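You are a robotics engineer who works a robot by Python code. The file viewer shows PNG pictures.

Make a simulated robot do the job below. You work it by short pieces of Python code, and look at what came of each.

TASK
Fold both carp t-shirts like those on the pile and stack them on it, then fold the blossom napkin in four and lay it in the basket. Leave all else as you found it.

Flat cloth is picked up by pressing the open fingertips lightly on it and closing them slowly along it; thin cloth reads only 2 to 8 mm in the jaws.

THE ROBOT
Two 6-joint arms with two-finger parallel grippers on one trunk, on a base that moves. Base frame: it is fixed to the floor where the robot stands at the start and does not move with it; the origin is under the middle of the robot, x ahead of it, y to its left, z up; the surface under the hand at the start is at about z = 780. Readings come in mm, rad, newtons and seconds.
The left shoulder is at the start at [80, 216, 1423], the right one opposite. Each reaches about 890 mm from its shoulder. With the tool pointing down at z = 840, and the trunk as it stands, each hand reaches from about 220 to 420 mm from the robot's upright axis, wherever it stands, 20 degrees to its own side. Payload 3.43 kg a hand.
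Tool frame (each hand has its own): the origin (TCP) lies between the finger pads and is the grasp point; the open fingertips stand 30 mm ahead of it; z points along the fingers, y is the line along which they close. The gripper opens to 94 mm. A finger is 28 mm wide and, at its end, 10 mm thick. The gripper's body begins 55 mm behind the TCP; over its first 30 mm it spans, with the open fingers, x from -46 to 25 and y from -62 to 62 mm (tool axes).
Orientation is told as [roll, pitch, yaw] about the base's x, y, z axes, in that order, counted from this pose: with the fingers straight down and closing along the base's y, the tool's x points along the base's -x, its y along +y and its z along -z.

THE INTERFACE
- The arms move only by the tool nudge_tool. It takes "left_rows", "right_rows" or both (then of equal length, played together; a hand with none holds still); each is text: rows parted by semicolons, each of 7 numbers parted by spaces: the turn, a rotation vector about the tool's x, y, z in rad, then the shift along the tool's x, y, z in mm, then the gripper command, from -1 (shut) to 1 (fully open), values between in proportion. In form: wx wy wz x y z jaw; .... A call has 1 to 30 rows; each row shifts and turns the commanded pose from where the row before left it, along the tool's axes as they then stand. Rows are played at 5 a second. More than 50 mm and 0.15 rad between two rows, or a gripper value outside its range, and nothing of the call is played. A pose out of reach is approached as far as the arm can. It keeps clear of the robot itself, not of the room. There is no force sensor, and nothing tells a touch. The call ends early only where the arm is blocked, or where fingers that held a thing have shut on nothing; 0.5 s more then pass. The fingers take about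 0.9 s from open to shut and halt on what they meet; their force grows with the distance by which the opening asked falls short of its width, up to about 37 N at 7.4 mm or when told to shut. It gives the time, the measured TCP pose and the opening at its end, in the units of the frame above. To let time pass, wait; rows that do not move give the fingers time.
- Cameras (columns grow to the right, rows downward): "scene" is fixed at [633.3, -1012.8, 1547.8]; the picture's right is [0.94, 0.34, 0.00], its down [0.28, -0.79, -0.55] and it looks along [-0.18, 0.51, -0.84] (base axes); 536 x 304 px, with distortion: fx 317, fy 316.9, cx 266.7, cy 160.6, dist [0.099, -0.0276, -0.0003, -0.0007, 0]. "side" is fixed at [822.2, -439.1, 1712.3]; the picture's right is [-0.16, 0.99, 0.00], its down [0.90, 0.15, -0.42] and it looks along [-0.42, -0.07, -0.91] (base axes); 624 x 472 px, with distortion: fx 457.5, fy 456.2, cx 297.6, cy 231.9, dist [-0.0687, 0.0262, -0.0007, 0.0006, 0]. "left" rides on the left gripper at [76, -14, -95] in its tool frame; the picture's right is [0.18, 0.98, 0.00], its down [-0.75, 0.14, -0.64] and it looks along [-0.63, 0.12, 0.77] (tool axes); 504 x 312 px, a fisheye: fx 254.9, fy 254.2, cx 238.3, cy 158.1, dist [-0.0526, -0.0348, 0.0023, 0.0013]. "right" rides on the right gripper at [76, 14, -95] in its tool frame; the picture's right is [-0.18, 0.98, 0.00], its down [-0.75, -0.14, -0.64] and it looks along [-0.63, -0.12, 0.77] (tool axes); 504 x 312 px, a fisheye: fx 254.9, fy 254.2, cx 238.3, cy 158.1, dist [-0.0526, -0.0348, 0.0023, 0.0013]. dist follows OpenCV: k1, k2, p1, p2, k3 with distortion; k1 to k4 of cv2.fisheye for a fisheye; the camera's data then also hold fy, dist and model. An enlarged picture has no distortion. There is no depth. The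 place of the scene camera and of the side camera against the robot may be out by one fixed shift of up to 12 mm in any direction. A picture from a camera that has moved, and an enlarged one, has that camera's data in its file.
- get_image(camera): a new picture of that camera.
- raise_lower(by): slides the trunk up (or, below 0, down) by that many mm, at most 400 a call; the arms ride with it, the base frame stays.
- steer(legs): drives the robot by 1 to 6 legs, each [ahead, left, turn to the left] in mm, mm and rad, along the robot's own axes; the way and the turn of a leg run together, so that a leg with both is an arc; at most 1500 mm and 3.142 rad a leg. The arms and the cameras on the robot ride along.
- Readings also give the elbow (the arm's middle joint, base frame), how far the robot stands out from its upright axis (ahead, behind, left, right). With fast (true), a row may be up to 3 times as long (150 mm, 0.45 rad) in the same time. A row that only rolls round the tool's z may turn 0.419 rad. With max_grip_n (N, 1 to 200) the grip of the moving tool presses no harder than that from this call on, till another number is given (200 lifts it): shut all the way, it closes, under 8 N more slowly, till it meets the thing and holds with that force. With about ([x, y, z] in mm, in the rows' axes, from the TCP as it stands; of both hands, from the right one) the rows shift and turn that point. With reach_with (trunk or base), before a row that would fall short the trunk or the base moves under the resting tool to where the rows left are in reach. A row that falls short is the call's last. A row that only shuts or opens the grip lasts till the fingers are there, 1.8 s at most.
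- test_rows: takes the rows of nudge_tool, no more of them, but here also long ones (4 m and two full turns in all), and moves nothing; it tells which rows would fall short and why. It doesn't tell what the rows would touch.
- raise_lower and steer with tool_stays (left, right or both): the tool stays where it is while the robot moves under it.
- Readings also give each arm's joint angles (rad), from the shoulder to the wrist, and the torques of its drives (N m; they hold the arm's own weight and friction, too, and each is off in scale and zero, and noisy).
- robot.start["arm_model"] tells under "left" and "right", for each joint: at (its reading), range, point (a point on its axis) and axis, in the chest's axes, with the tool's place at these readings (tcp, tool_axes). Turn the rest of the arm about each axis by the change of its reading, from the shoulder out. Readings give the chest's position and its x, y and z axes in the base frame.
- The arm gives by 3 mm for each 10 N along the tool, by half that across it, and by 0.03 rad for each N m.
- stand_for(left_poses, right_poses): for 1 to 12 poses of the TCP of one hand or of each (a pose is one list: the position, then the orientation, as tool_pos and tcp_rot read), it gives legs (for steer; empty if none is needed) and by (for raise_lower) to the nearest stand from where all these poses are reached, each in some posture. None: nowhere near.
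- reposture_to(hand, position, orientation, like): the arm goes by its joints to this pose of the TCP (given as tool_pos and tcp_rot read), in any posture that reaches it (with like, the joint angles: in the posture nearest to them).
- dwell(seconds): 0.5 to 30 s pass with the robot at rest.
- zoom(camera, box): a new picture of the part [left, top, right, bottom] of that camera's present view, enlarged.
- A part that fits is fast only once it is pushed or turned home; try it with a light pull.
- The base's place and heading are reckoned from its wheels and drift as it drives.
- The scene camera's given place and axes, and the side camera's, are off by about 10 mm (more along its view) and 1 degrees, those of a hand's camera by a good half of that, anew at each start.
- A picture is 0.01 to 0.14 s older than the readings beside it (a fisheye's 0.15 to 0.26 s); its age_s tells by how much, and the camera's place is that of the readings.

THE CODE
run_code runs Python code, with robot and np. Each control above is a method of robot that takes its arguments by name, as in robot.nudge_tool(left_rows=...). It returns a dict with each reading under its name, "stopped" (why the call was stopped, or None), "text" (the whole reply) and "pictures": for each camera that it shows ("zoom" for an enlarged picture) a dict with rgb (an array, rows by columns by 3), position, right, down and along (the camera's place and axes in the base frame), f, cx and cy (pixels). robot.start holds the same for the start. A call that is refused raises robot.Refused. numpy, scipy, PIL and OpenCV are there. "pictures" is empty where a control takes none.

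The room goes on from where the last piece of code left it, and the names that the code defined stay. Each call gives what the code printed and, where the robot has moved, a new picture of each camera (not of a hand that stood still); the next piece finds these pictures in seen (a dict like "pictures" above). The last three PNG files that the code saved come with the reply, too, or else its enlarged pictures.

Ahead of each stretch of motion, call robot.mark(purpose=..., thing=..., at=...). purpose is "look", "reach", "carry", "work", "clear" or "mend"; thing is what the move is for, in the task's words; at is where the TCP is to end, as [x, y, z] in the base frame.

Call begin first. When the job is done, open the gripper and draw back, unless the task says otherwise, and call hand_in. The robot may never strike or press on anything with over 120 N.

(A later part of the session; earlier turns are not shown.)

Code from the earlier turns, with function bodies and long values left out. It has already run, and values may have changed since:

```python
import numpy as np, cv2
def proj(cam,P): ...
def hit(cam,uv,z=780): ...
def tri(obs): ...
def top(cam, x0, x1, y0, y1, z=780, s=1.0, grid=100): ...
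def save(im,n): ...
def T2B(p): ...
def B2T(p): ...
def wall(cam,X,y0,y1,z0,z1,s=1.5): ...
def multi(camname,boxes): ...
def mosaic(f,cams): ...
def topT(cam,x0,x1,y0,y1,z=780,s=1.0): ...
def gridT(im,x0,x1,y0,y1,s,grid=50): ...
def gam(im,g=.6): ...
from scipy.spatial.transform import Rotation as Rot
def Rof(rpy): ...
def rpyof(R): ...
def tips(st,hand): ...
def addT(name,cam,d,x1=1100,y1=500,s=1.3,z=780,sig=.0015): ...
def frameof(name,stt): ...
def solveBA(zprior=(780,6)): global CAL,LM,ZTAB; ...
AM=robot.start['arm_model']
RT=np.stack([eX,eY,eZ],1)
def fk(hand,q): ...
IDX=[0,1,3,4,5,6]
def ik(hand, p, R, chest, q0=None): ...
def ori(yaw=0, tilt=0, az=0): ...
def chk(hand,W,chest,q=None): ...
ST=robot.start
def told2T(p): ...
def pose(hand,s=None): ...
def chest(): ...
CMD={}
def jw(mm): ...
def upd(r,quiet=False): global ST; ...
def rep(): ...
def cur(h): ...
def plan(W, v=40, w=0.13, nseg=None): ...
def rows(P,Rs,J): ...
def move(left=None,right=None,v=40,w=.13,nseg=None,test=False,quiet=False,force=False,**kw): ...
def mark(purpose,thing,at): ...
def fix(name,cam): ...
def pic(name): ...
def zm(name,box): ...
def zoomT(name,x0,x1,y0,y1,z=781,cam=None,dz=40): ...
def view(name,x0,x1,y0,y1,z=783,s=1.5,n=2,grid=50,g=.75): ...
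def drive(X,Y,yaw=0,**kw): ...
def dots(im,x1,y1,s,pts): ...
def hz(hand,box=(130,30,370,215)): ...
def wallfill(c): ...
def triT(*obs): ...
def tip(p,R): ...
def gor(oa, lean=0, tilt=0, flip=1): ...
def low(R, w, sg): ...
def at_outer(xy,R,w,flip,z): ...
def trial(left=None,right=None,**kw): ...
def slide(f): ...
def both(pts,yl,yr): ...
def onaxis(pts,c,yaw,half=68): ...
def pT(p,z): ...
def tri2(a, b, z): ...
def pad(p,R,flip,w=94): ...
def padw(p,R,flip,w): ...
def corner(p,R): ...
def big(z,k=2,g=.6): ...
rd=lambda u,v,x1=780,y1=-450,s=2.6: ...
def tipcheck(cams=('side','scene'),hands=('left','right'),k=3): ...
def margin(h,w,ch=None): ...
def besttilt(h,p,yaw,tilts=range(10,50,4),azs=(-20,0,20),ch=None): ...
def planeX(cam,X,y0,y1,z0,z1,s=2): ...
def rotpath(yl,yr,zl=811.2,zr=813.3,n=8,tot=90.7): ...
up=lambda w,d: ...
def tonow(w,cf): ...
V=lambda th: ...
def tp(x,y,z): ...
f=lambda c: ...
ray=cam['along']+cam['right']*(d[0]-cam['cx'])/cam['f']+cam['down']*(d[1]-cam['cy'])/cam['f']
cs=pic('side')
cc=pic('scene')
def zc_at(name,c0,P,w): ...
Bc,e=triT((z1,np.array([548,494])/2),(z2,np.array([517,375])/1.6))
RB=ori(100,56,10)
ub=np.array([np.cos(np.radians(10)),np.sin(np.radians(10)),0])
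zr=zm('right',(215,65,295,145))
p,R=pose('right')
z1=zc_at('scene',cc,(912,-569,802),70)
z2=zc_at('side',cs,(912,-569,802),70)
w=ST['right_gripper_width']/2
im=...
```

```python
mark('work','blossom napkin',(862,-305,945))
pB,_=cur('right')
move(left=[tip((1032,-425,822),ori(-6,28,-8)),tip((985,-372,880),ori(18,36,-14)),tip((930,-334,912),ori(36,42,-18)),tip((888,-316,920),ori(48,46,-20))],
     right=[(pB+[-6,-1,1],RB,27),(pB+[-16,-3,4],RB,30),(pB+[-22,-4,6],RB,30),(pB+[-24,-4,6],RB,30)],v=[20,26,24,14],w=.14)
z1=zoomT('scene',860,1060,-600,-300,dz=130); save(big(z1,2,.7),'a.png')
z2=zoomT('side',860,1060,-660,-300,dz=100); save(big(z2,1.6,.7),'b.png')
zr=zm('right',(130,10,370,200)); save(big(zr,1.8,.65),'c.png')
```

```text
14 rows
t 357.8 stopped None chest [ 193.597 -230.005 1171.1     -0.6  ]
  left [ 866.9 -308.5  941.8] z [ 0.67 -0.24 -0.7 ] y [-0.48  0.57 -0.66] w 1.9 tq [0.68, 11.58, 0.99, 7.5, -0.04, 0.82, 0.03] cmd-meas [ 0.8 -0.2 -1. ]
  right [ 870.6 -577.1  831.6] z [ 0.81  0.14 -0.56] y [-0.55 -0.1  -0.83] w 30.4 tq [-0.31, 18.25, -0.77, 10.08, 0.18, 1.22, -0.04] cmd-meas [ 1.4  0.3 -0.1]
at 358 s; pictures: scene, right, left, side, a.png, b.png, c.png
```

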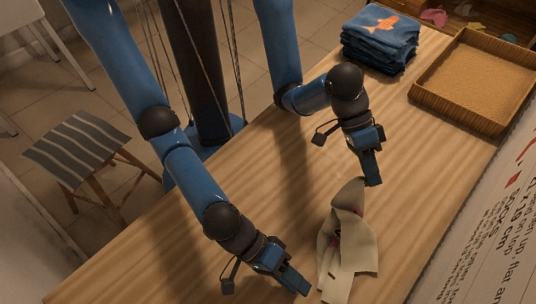

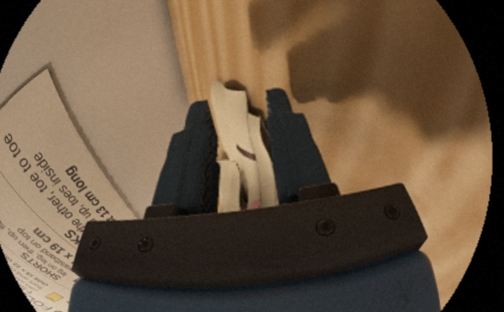

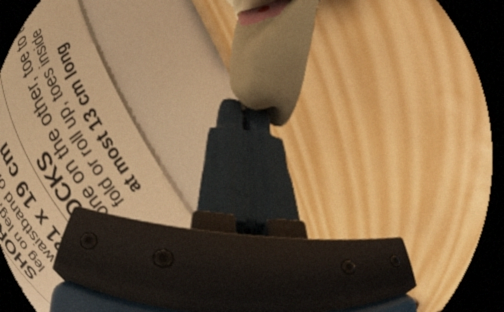

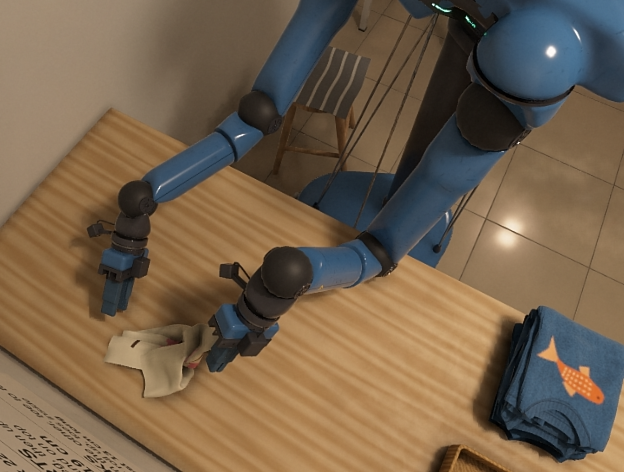

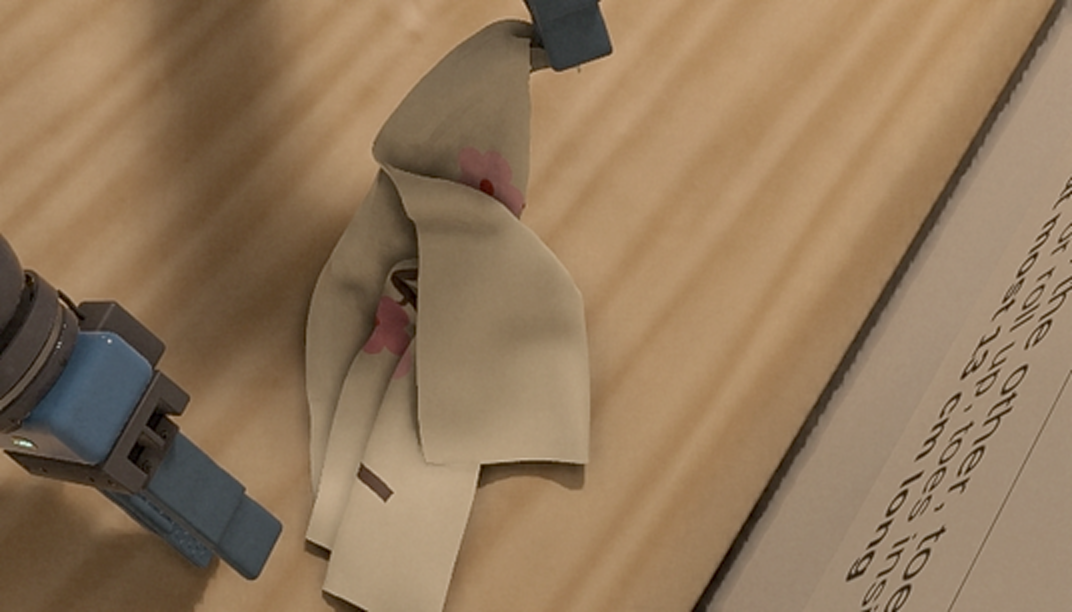

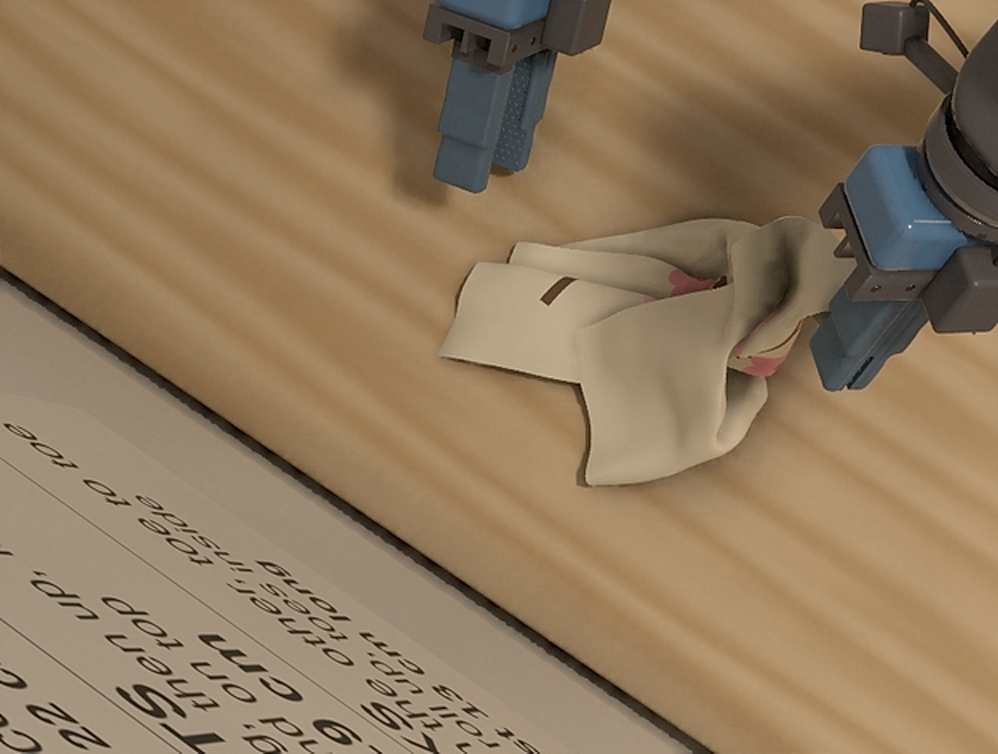

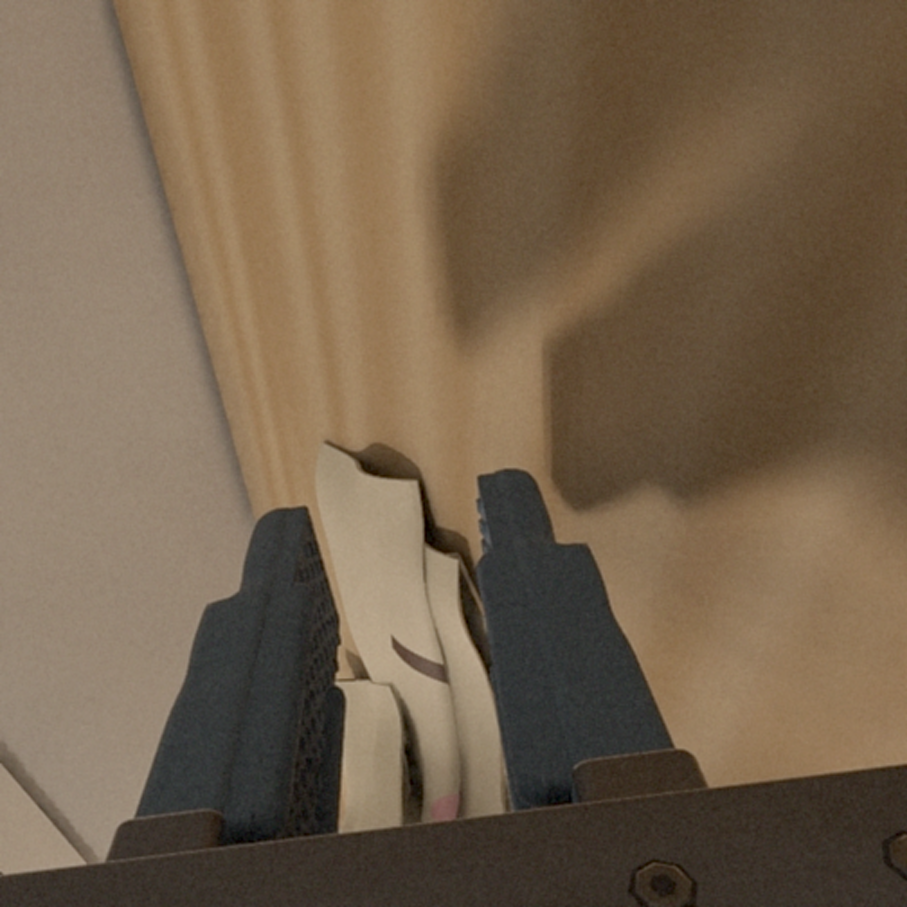

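```python
mark('work','blossom napkin',(830,-380,1260))
move(left=[tip((875,-350,950),ori(48,50,-25)),tip((850,-385,965),ori(48,54,-30))],right=[((830,-600,850),ori(90,52,0),30),((760,-640,870),ori(80,46,-12),30)],v=30)
r=robot.raise_lower(by=280);CMD.clear();upd(r)
robot.dwell(seconds=.5)
z1=zoomT('scene',760,940,-480,-290,z=800,dz=450); save(big(z1,2,.7),'a.png')
z2=zoomT('side',760,940,-480,-290,z=800,dz=450); save(big(z2,1.6,.7),'b.png')
save(np.hstack([big(pic('left'),1.5,.7),big(pic('right'),1.5,.7)]),'c.png')
```

```text
5 rows
t 359.4 stopped None chest [ 194.007 -229.96  1171.1     -0.6  ]
  left [ 828.3 -372.5  983.3] z [ 0.7  -0.4  -0.59] y [-0.4   0.47 -0.79] w 1.9 tq [0.42, 10.52, 0.92, 7.03, 0.01, 1.0, 0.0] cmd-meas [ 0.7 -0.4 -0.7]
  right [ 758.8 -640.5  869.9] z [ 0.7  -0.15 -0.7 ] y [-0.69  0.11 -0.72] w 30.4 tq [-0.99, 15.48, -0.79, 8.79, -0.11, 1.22, -0.08] cmd-meas [1.2 0.5 0.1]
t 363.4 stopped None chest [ 194.051 -230.37  1450.5     -0.6  ]
  left [ 829.1 -373.1 1262.4] z [ 0.7  -0.4  -0.59] y [-0.4   0.47 -0.79] w 1.9 tq [0.61, 10.97, 1.22, 7.48, -0.01, 0.95, 0.05] 
  right [ 758.7 -640.1 1149.9] z [ 0.7  -0.15 -0.7 ] y [-0.69  0.11 -0.72] w 30.4 tq [-0.62, 15.29, -0.51, 9.42, -0.04, 1.22, -0.07]
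at 368 s; pictures: scene, right, left, side, a.png, b.png, c.png
```

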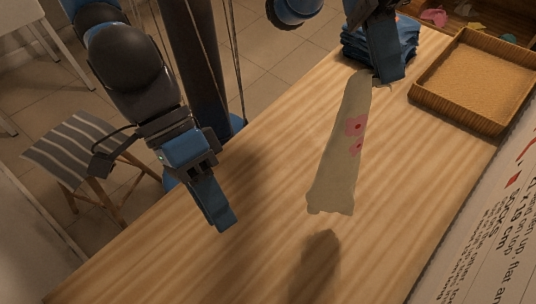

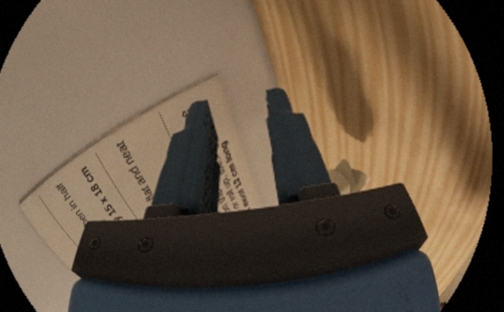

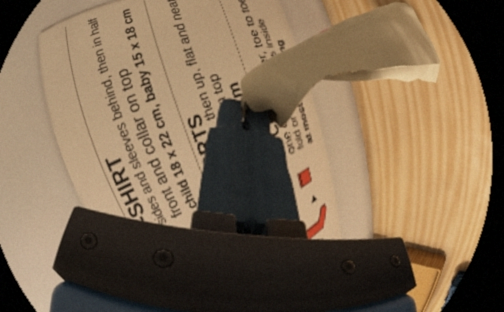

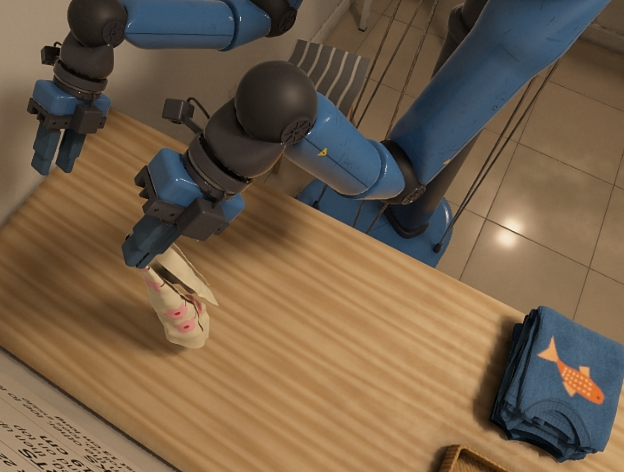

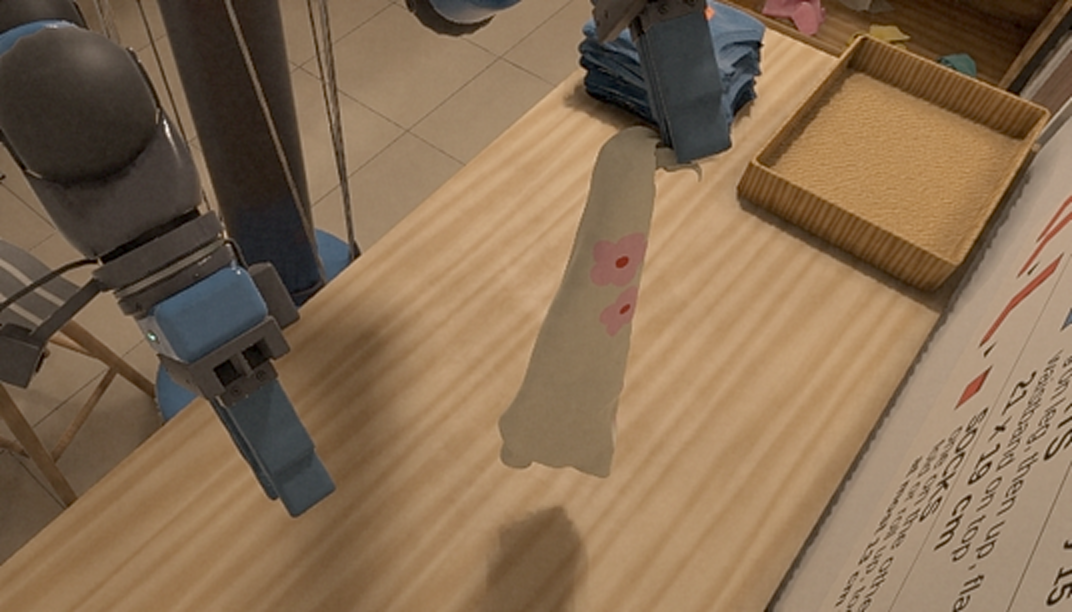

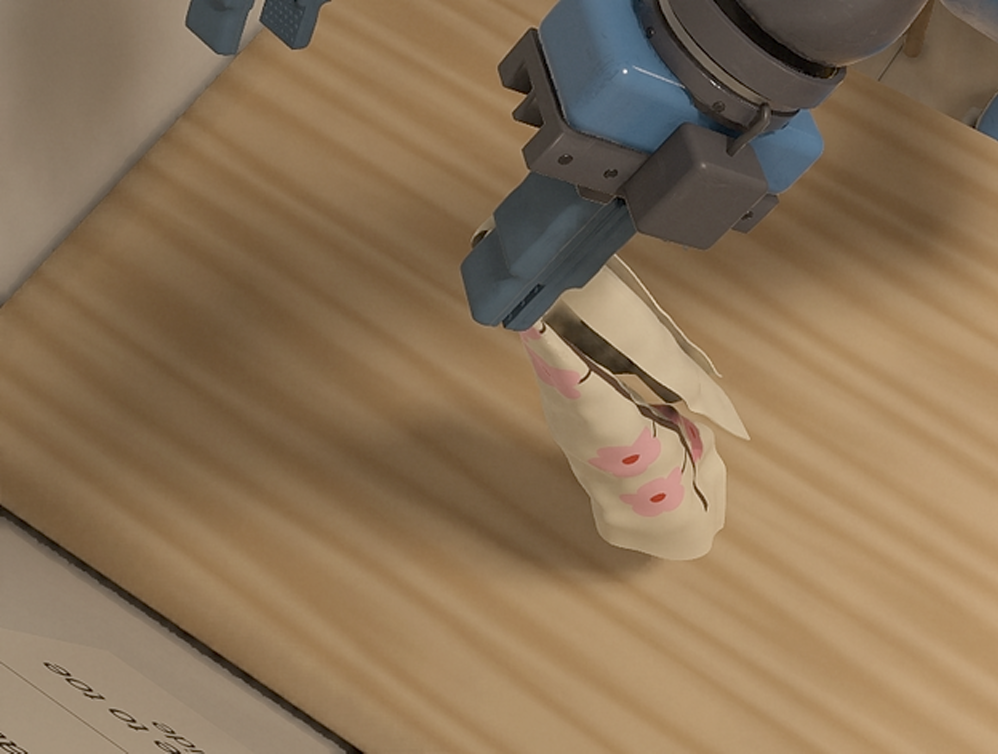

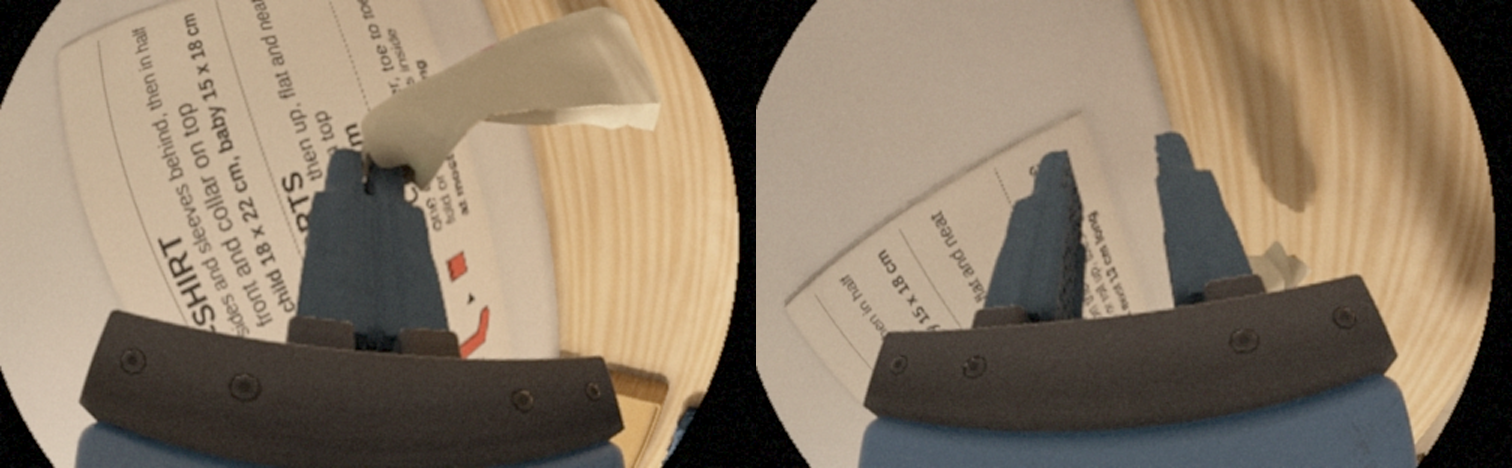

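```python
r=robot.dwell(seconds=3); upd(r,True)
cc=pic('scene');cs=pic('side')
z2=zc_at('side',cs,(845,-385,1020),130); z1=zc_at('scene',cc,(845,-385,1000),190); zl=zm('left',(290,0,460,130))
save(big(z1,2,.7),'a.png'); save(big(z2,1.6,.7),'b.png'); save(big(zl,1.6,.7),'c.png')
```

```text
at 371 s; pictures: scene, side, a.png, b.png, c.png
```

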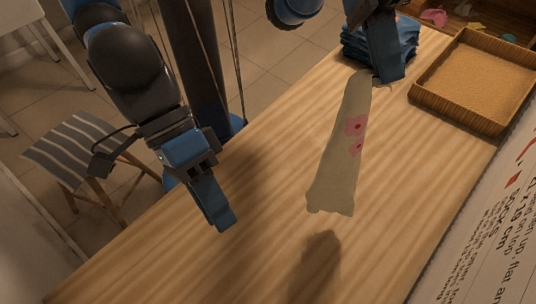

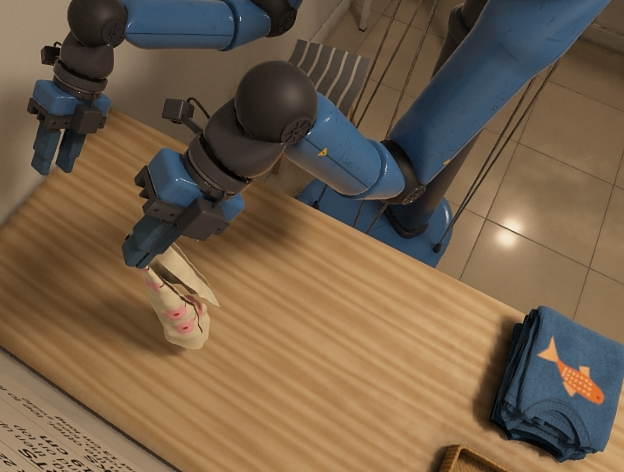

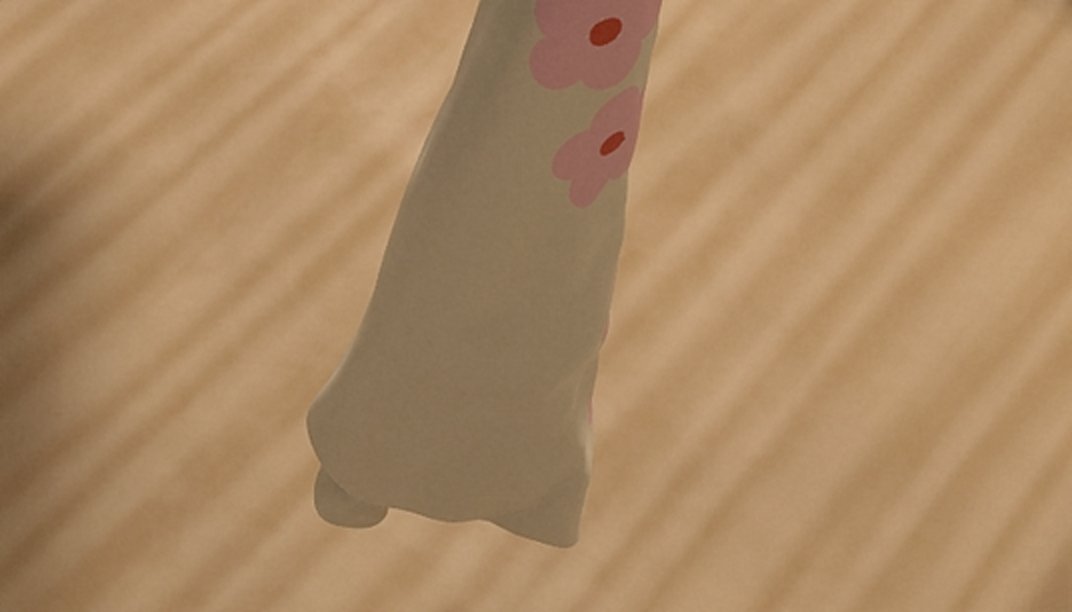

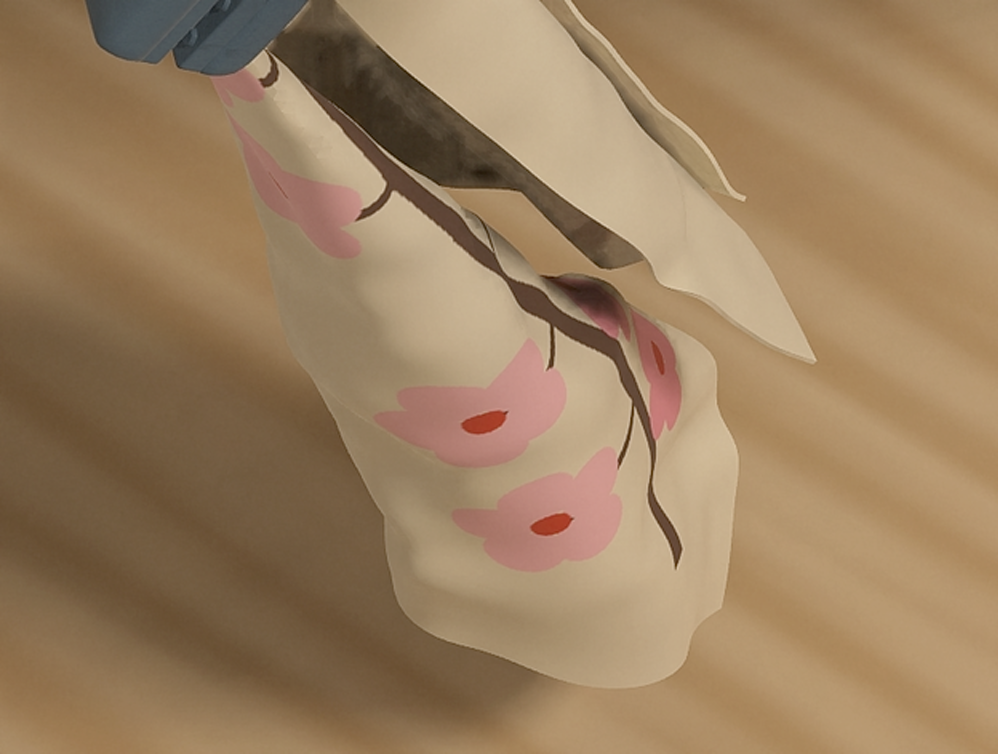

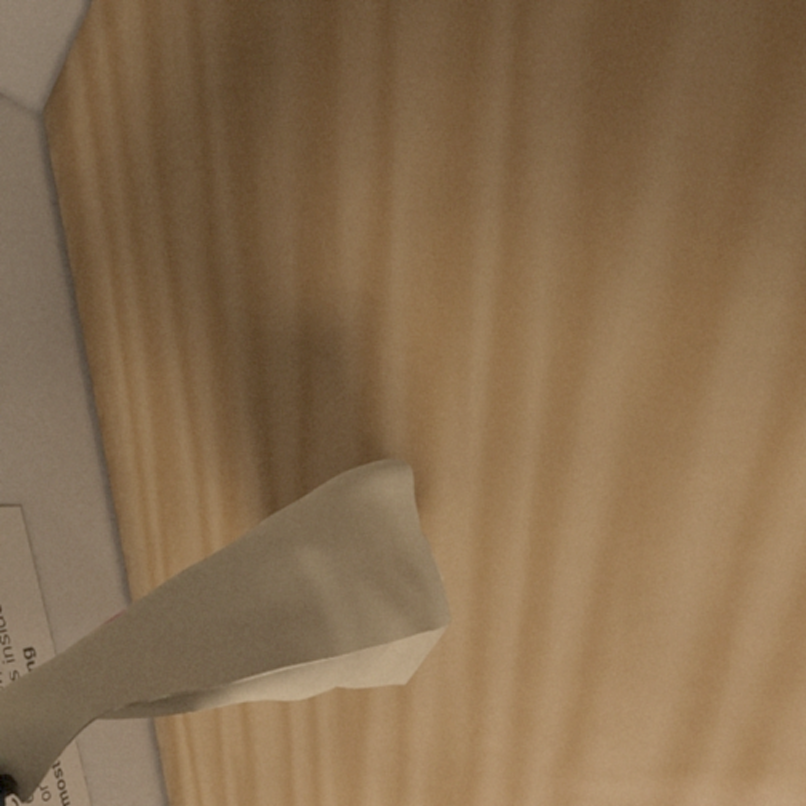

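```python
Bp=triT((z2,np.array([745,199])/1.6),(zl,np.array([447,628])/1.6)); Dp=triT((z2,np.array([817,360])/1.6),(zl,np.array([407,684])/1.6))
print('B',Bp,'D',Dp)
print('bottom',triT((z2,np.array([612,686])/1.6),(z1,np.array([574,546])/2)))
print('blossom1',triT((z2,np.array([484,422])/1.6),(z1,np.array([590,412])/2)))
p,R=pose('left'); print('A',p+30*R[:,2], ST["left joints allow a turn about the tool's z of"], np.round(ST['left_joint angles'],2), np.round(ST['right_joint angles'],2))
print(np.array(AM['left']['range']).round(2)); print(np.array(AM['right']['range']).round(2)); print(IDX)
zr=zm('right',(310,140,400,210)); save(big(zr,1.5,.6),'a.png')
zl2=zm('left',(200,40,340,150)); save(big(zl2,1.6,.7),'b.png')
```

```text
B (array([ 783.2, -377.7,  982.2]), [1.0, 1.0]) D (array([ 801.9, -350.7,  957.3]), [1.1, 1.1])
bottom (array([ 883. , -378.9,  849.3]), [5.2, 5.2])
blossom1 (array([ 863.1, -397.9,  979.4]), [11.4, 11.4])
A [ 848.605 -384.9   1245.399] [4.363, -1.571] [ 0.03  0.38  0.    2.24 -0.04 -1.68  1.39] [-0.28  0.52  0.    1.61  0.08 -1.34 -1.7 ]
[[-1.87  1.87]
 [-1.15  2.16]
 [ 0.    0.  ]
 [ 0.03  2.57]
 [-2.86  2.86]
 [-2.01  2.01]
 [-3.    3.  ]]
[[-1.87  1.87]
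 [-1.15  2.16]
 [ 0.    0.  ]
 [ 0.03  2.57]
 [-2.86  2.86]
 [-2.01  2.01]
 [-3.    3.  ]]
[0, 1, 3, 4, 5, 6]
at 371 s; pictures: a.png, b.png
```

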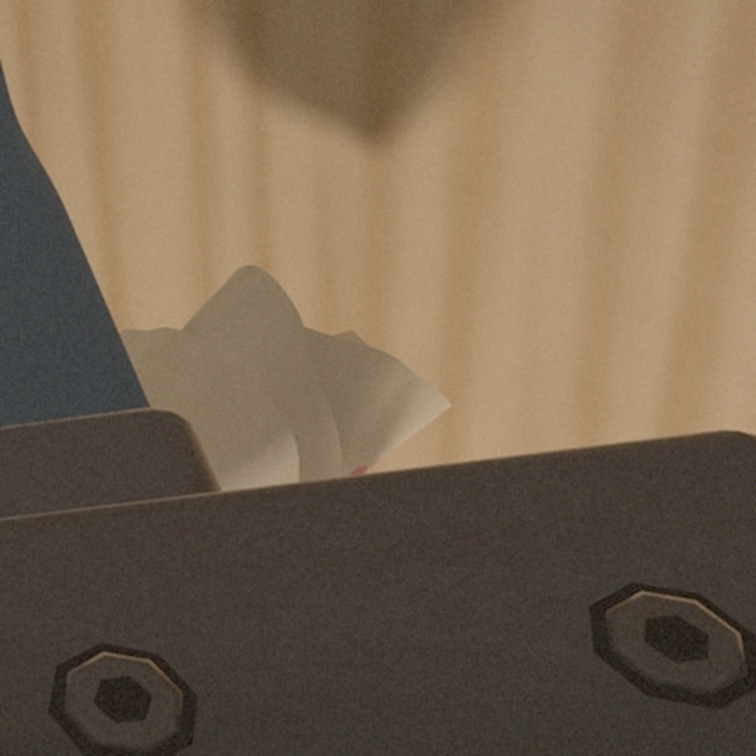

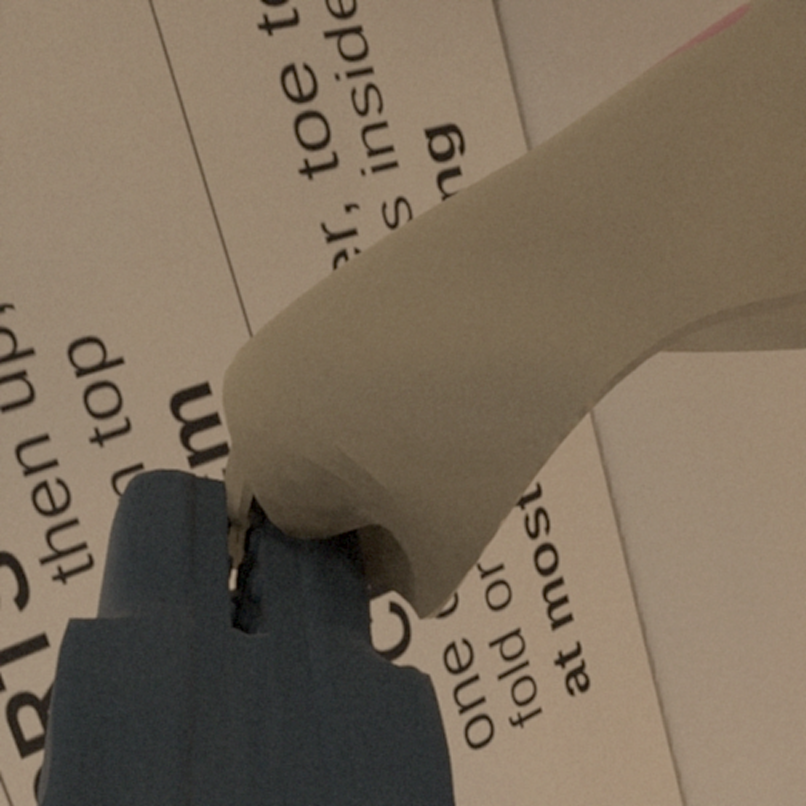

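```python
def dens(P,n=60):
    P=np.array(P,float); d=np.r_[0,np.cumsum(np.linalg.norm(np.diff(P,axis=0),axis=1))]; t=np.linspace(0,d[-1],n)
    return np.stack([np.interp(t,d,P[:,0]),np.interp(t,d,P[:,1])],1)
def curve3(c1,P1,c2,P2):
    out=[]
    R2=ray(c2,dens(P2,200))
    for uv in P1:
        d1=ray(c1,uv)[0]; n=np.cross(d1,R2); e=np.abs(n@(c2['position']-c1['position']))/np.linalg.norm(n,axis=1); j=e.argmin()
        out.append((triT((c1,np.array(uv,float)),(c2,dens(P2,200)[j]))[0].round(1),round(e[j],1),int(j)))
    return out
for o in curve3(z2,np.array([(817,360),(780,345),(740,320),(700,296),(665,285)])/1.6,zr,np.array([(449,404),(425,385),(395,360),(365,345),(335,333),(305,326)])/1.5): print('DC',o)
for o in curve3(z2,np.array([(817,360),(795,315),(770,265),(735,225),(700,195)])/1.6,zl,np.array([(407,684),(340,687),(300,700),(230,706),(170,715),(105,718)])/1.6): print('AD',o)
```

```text
DC (array([ 798.1, -380.5,  868.8]), np.float64(24.0), 0)
DC (array([ 797.9, -387.6,  875.2]), np.float64(18.5), 0)
DC (array([ 796.8, -396.4,  883.5]), np.float64(13.8), 0)
DC (array([ 795.7, -404.7,  891.6]), np.float64(9.0), 0)
DC (array([ 796. , -410.9,  897.1]), np.float64(3.6), 0)
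AD (array([ 801.9, -350.7,  957.3]), np.float64(2.1), 0)
AD (array([ 798.5, -354.2,  977.7]), np.float64(0.5), 0)
AD (array([ 795.6, -357.9, 1000.8]), np.float64(0.1), 3)
AD (array([ 795.8, -362.1, 1022.6]), np.float64(0.1), 12)
AD (array([ 797.3, -365.8, 1040.7]), np.float64(0.1), 23)
at 371 s; pictures: none, as the robot has not moved
```

```python
T_=lambda v:np.array(v)@RT
ad=np.array([-5.5,-9,55.]);ad/=np.linalg.norm(ad)
for uv in ((780,345),(740,320),(700,296)):
    nn=T_(np.cross(ray(z2,np.array([817,360])/1.6)[0],ray(z2,np.array(uv)/1.6)[0])); dc=np.cross(nn,ad); dc/=np.linalg.norm(dc); dc*=-np.sign(dc[1])
    print(dc.round(2),'az',np.degrees(np.arctan2(dc[1],dc[0])).round())
pA,RA0=pose('left'); tA=pA+30*RA0[:,2]; Drel=np.array([801.9,-350.7,957.3])-tA; print(Drel)
def meet(tA2,rot,ch,pitch=18,azw=255):
    Q=Rot.from_euler('z',rot,degrees=True).as_matrix(); wl=tip(tA2,Q@RA0); Dn=np.array(tA2)+Q@Drel
    az=azw+rot-360; wr=tip(Dn,ori(az,90-pitch,az)); ml,ql=margin('left',wl,ch); mr,qr=margin('right',wr,ch)
    return round(ml,2),ql[IDX].round(2),round(mr,2),qr[IDX].round(2),Dn.round()
for ch in (chest(),(190,-150,1450,0)):
  for rot in (45,60,75,90):
    for tA2 in ((650,-400,1225),(720,-330,1225),(720,-230,1225),(760,-130,1225)):
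        o=meet(tA2,rot,ch)
        if o[0]>0 and o[2]>0: print(np.round(ch,1),rot,tA2,*o)
```

```text
[ 0.1  -0.98 -0.15] az -84.0
[ 0.02 -0.99 -0.16] az -89.0
[-0.   -0.99 -0.16] az -90.0
[ -46.705   34.2   -288.099]
[ 193.5 -230.1 1450.6   -0.6] 45 (720, -330, 1225) 0.01 [-0.47  0.26  2.35 -1.03 -2.    1.94] 0.44 [-1.24  0.64  0.48 -1.24 -1.53  2.04] [ 663. -339.  937.]
[ 190 -150 1450    0] 45 (650, -400, 1225) 0.15 [-1.2   0.74  1.45 -0.99 -1.86  2.36] 0.39 [-0.62 -0.24  1.67 -1.25 -1.62  1.73] [ 593. -409.  937.]
[ 190 -150 1450    0] 45 (720, -330, 1225) 0.22 [-1.03  0.67  1.6  -0.92 -1.79  2.22] 0.35 [-0.66  0.03  1.41 -1.24 -1.66  1.74] [ 663. -339.  937.]
[ 190 -150 1450    0] 45 (720, -230, 1225) 0.18 [-0.91  0.49  1.95 -0.88 -1.82  2.03] 0.19 [-0.85  0.24  1.14 -1.19 -1.81  1.86] [ 663. -239.  937.]
[ 190 -150 1450    0] 60 (650, -400, 1225) 0.04 [-1.2   0.88  1.17 -1.04 -1.97  2.61] 0.73 [-0.53 -0.41  1.8  -1.29 -1.28  1.67] [ 597. -423.  937.]
[ 190 -150 1450    0] 60 (720, -330, 1225) 0.1 [-1.04  0.79  1.36 -1.02 -1.9   2.45] 0.63 [-0.62 -0.15  1.59 -1.27 -1.37  1.64] [ 667. -353.  937.]
[ 190 -150 1450    0] 60 (720, -230, 1225) 0.07 [-0.94  0.59  1.76 -1.03 -1.93  2.23] 0.42 [-0.85  0.04  1.39 -1.25 -1.59  1.72] [ 667. -253.  937.]
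[ 190 -150 1450    0] 60 (760, -130, 1225) 0.14 [-0.73  0.49  1.94 -0.93 -1.86  2.06] 0.39 [-0.92  0.37  0.94 -1.23 -1.62  1.86] [ 707. -153.  937.]
[ 190 -150 1450    0] 75 (760, -130, 1225) 0.03 [-0.75  0.59  1.75 -1.07 -1.97  2.26] 0.63 [-0.89  0.16  1.25 -1.28 -1.37  1.68] [ 715. -166.  937.]
at 371 s; pictures: none, as the robot has not moved
```

```python
def rp(x,y,z):
    c=chest(); return np.array([c[0],c[1],0])+Rot.from_euler('z',c[3]).apply([x,y,z])
def rz(d): return Rot.from_euler('z',d,degrees=True).as_matrix()
H=np.degrees(chest()[3])
def meet2(x,y,rot,off,pitch=16,z=1222,back=0):
    tA2=rp(x,y,z); wl=tip(tA2,rz(rot)@RA0); Dn=tA2+rz(rot)@Drel; az=-88+rot+off; Rr=ori(az,90-pitch,az)
    return wl,tip(Dn+(14-back)*Rr[:,2]+[0,0,10],Rr),Dn
for x,y,rot,off in ((600,-60,12,8),(640,-60,12,8),(640,0,20,8),(660,-40,25,8),(660,40,30,10),(680,0,12,10)):
    wl,wr,Dn=meet2(x,y,rot,off,back=50)
    ml,ql=margin('left',wl); mr,qr=margin('right',wr); print((x,y,rot,off),round(ml,2),ql[IDX].round(2),round(mr,2),qr[IDX].round(2))
    mid=(rp(520,-250,1050),ori(H+30,55,H))
    trial(left=[tip(rp(630,160,1235),rz(rot/2)@RA0),wl],right=[mid,wr])
```

```text
(600, -60, 12, 8) 0.29 [-0.77  0.56  1.8  -0.79 -1.72  2.03] 0.58 [-0.87  0.09  1.36 -1.3  -1.42  1.65]
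every row is in reach
(640, -60, 12, 8) 0.36 [-0.72  0.62  1.68 -0.75 -1.64  2.05] 0.66 [-0.79  0.17  1.26 -1.31 -1.35  1.66]
every row is in reach
(640, 0, 20, 8) 0.3 [-0.65  0.59  1.74 -0.8  -1.7   2.06] 0.73 [-0.85  0.18  1.24 -1.32 -1.27  1.64]
every row is in reach
(660, -40, 25, 8) 0.31 [-0.7   0.72  1.49 -0.86 -1.7   2.22] 0.95 [-0.71  0.07  1.38 -1.31 -1.06  1.55]
every row is in reach
(660, 40, 30, 10) 0.27 [-0.59  0.64  1.64 -0.86 -1.73  2.16] 0.98 [-0.81  0.15  1.29 -1.33 -1.03  1.56]
every row is in reach
(680, 0, 12, 10) 0.43 [-0.57  0.61  1.7  -0.66 -1.58  1.96] 0.69 [-0.82  0.38  0.96 -1.34 -1.32  1.75]
every row is in reach
at 371 s; pictures: scene, side
```

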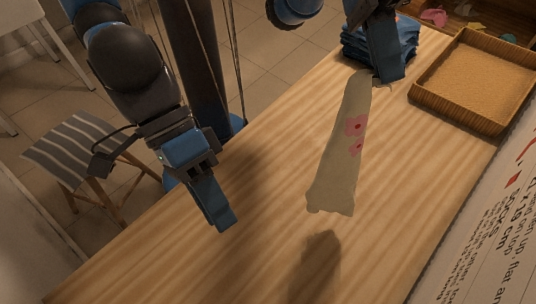

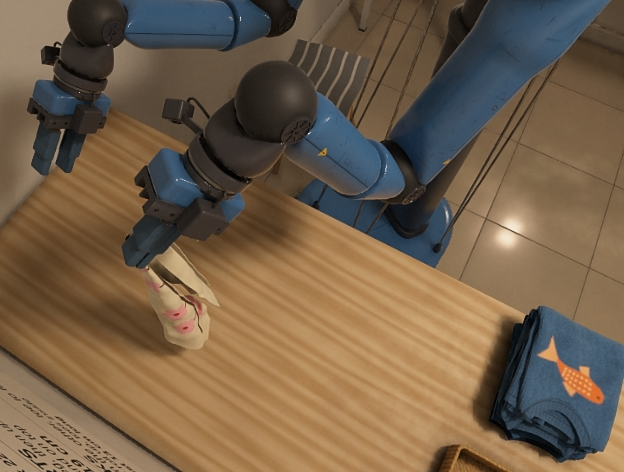

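```python
wl,wr,Dn=meet2(660,0,20,5,back=58); print(Dn)
mark('reach','blossom napkin',wr[0])
move(left=[tip(rp(630,205,1242),rz(2)@RA0),tip(rp(648,90,1232),rz(11)@RA0),wl],
     right=[(rp(570,-30,1080),ori(H+70,52,H+4),30),(rp(490,10,1000),ori(H+10,62,H-14),28),wr+(26,)],v=[36,32,24],w=.14)
r=robot.dwell(seconds=2.5); upd(r,True)
cc=pic('scene');cs=pic('side')
z2=zc_at('side',cs,Dn,130); z1=zc_at('scene',cc,Dn,170); zr=zm('right',(130,10,370,200))
save(big(z1,2,.7),'a.png'); save(big(z2,1.6,.7),'b.png'); save(big(zr,1.8,.65),'c.png')
```

```text
[ 682.711 -586.578  933.901]
18 rows
t 375.5 stopped None chest [ 193.572 -230.227 1450.6     -0.6  ]
  left [ 714.5 -597.9 1240.2] z [ 0.8  -0.14 -0.59] y [-0.53  0.3  -0.79] w 1.9 tq [1.05, 14.25, 0.89, 8.01, -0.53, 0.85, 0.07] cmd-meas [ 0.  -0.8 -0.4]
  right [ 650.4 -523.4  964.6] z [ 0.44 -0.86 -0.28] y [0.89 0.46 0.  ] w 27.3 tq [-0.52, 11.19, -0.37, 8.51, -0.95, -0.11, -0.06] cmd-meas [ 0.   0.2 -0.3]
at 380 s; pictures: scene, right, left, side, a.png, b.png, c.png
```

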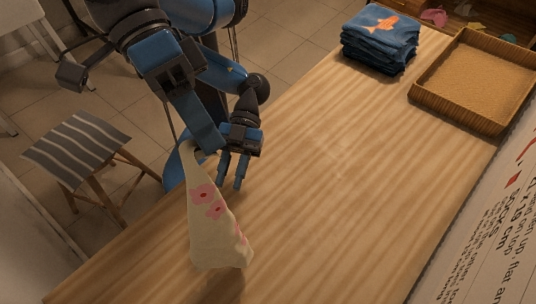

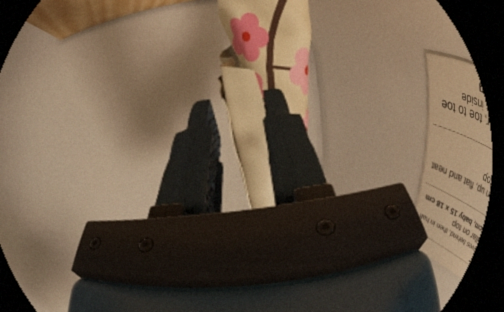

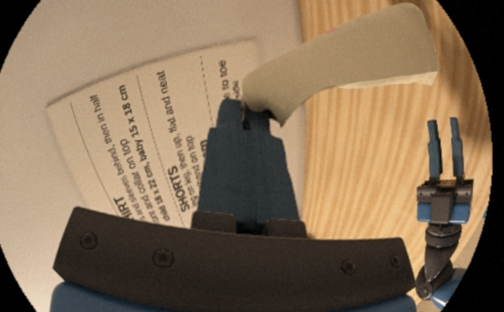

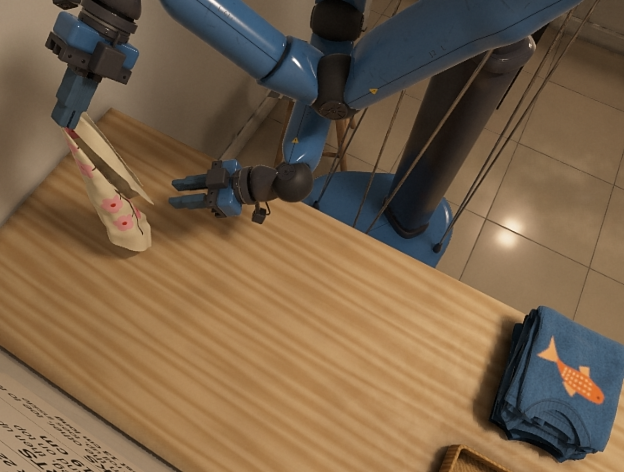

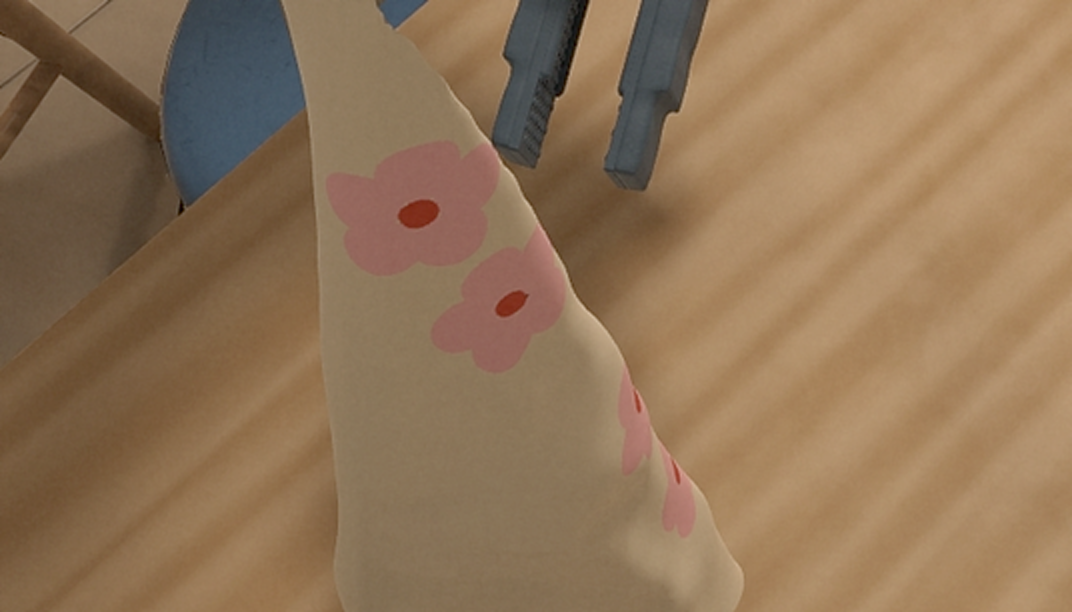

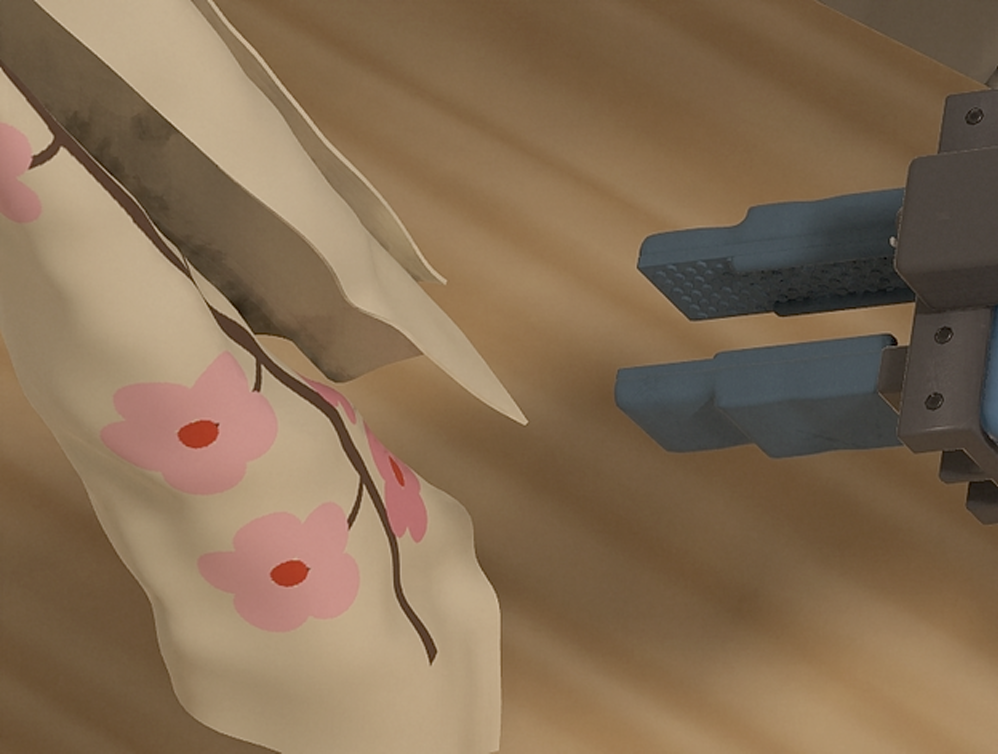

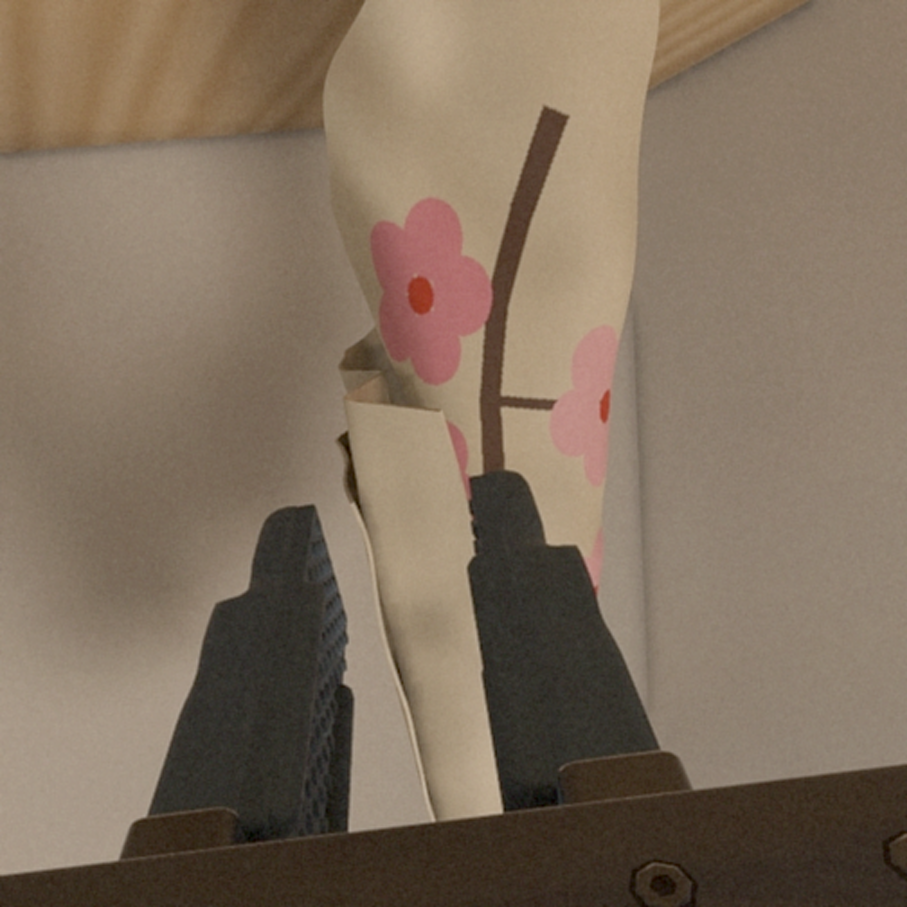

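```python
Dp,e=triT((z2,np.array([527,423])/1.6),(zr,np.array([442,412])/1.8)); print(Dp,e)
print('B',triT((z2,np.array([446,284])/1.6),(zr,np.array([337,440])/1.8)))
for o in curve3(z2,np.array([(490,400),(450,373),(420,352),(390,322),(350,303)])/1.6,zr,np.array([(442,412),(395,405),(347,400),(375,375)])/1.8): print('DC',o)
zl=zm('left',(370,30,470,120))
for o in curve3(z2,np.array([(500,378),(460,328),(420,285)])/1.6,zr,np.array([(442,412),(468,505),(485,660),(502,812)])/1.8): print('AD',o)
p,R=pose('right'); print(R.T@(Dp-p))
```

```text
[ 690.5 -575.3  934.6] [0.3, 0.3]
B (array([ 673.9, -613. ,  940.6]), [4.3, 4.3])
DC (array([ 689.1, -589. ,  932.8]), np.float64(0.1), 51)
DC (array([ 686. , -606.7,  926.5]), np.float64(0.0), 177)
DC (array([ 685.9, -615. ,  930.3]), np.float64(0.0), 131)
DC (array([ 685.3, -625.4,  931.2]), np.float64(4.8), 143)
DC (array([ 687.8, -636.3,  932.4]), np.float64(8.0), 143)
AD (array([ 692.2, -572.1,  964.3]), np.float64(0.1), 65)
AD (array([ 693.2, -575. ,  988. ]), np.float64(0.0), 108)
AD (array([ 694.5, -578.6, 1007.4]), np.float64(0.0), 138)
[10.747 12.019 70.577]
at 380 s; pictures: 1180_zoom.png
```

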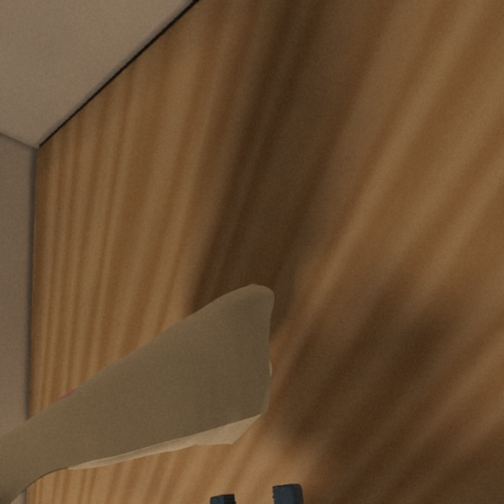

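```python
RD=ori(-80,77,-80); g=np.array([690.5,-592,945.5]); zD=RD[:,2]
print(margin('right',tip(g,RD)))
mark('reach','blossom napkin',g-30*zD)
move(right=[tip(g-38*zD,ori(-76,76,-76))+(28,),tip(g,RD)+(28,)],v=[14,13])
zr=zm('right',(170,40,330,170)); save(big(zr,1.4,.65),'c.png')
z2=zc_at('side',cs,g,110); save(big(z2,1.4,.7),'b.png')
```

```text
(np.float64(-0.03855695938206158), array([-0.766,  0.753,  0.   ,  0.218, -1.385, -1.423,  2.157]))
TEST 5 rows: right hand would fall short: row 3, 4, 5 (row 3: the arm would meet the other arm; short by 8.0 mm and 0.017 rad; the last pose is in reach with the trunk moved by -650.0 mm; with reach_with the robot looks for a place from which the rows are in reach)
Traceback (most recent call last):
  File "code157", line 4, in <module>
    move(right=[tip(g-38*zD,ori(-76,76,-76))+(28,),tip(g,RD)+(28,)],v=[14,13])
    ~~~~^^^^^^^^^^^^^^^^^^^^^^^^^^^^^^^^^^^^^^^^^^^^^^^^^^^^^^^^^^^^^^^^^^^^^^
  File "code10", line 59, in move
    raise RuntimeError('not in reach')
RuntimeError: not in reach
at 380 s; pictures: scene, side
```

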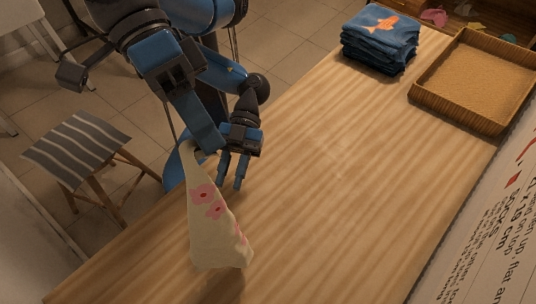

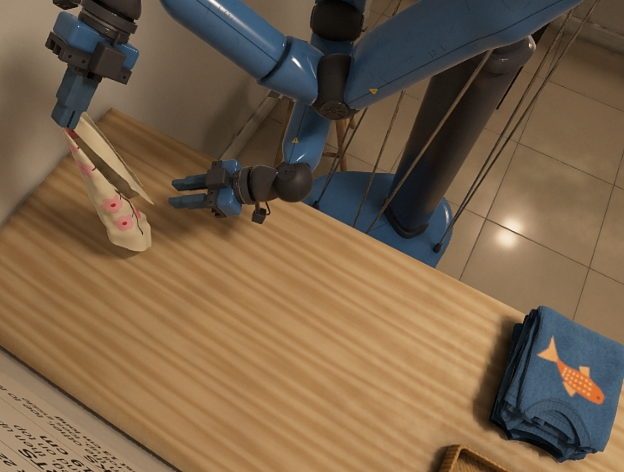

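```python
RD=ori(-67,75,-67); g=np.array([693,-591.5,945.5]); zD=RD[:,2]
print(margin('right',tip(g,RD))[0], RD.T@(Dp-g), RD.T@(np.array([688,-592,932])-g))
move(right=[tip(g-36*zD+[6,2,0],ori(-65,75,-65))+(32,),tip(g,RD)+(32,)],v=[14,12])
zr=zm('right',(170,40,330,170)); save(big(zr,1.4,.65),'c.png')
z2=zc_at('side',cs,g,110); save(big(z2,1.4,.7),'b.png')
```

```text
0.7461677581728108 [ 14.641   4.029 -12.526] [13.427 -4.798  2.052]
5 rows
t 381.8 stopped None chest [ 193.863 -230.439 1450.6     -0.6  ]
  left [ 714.8 -598.4 1239.5] z [ 0.8  -0.14 -0.59] y [-0.53  0.3  -0.79] w 1.9 tq [0.73, 14.4, 0.87, 8.06, -0.63, 0.77, 0.04] cmd-meas [-0.3 -0.2  0.3]
  right [ 681.4 -564.9  953.4] z [ 0.38 -0.89 -0.26] y [ 0.92  0.39 -0.  ] w 32.2 tq [-1.13, 13.22, -0.6, 7.86, -0.9, -0.14, 0.02] cmd-meas [ 0.3  0.1 -0.1]
at 382 s; pictures: scene, right, side, c.png, b.png
```

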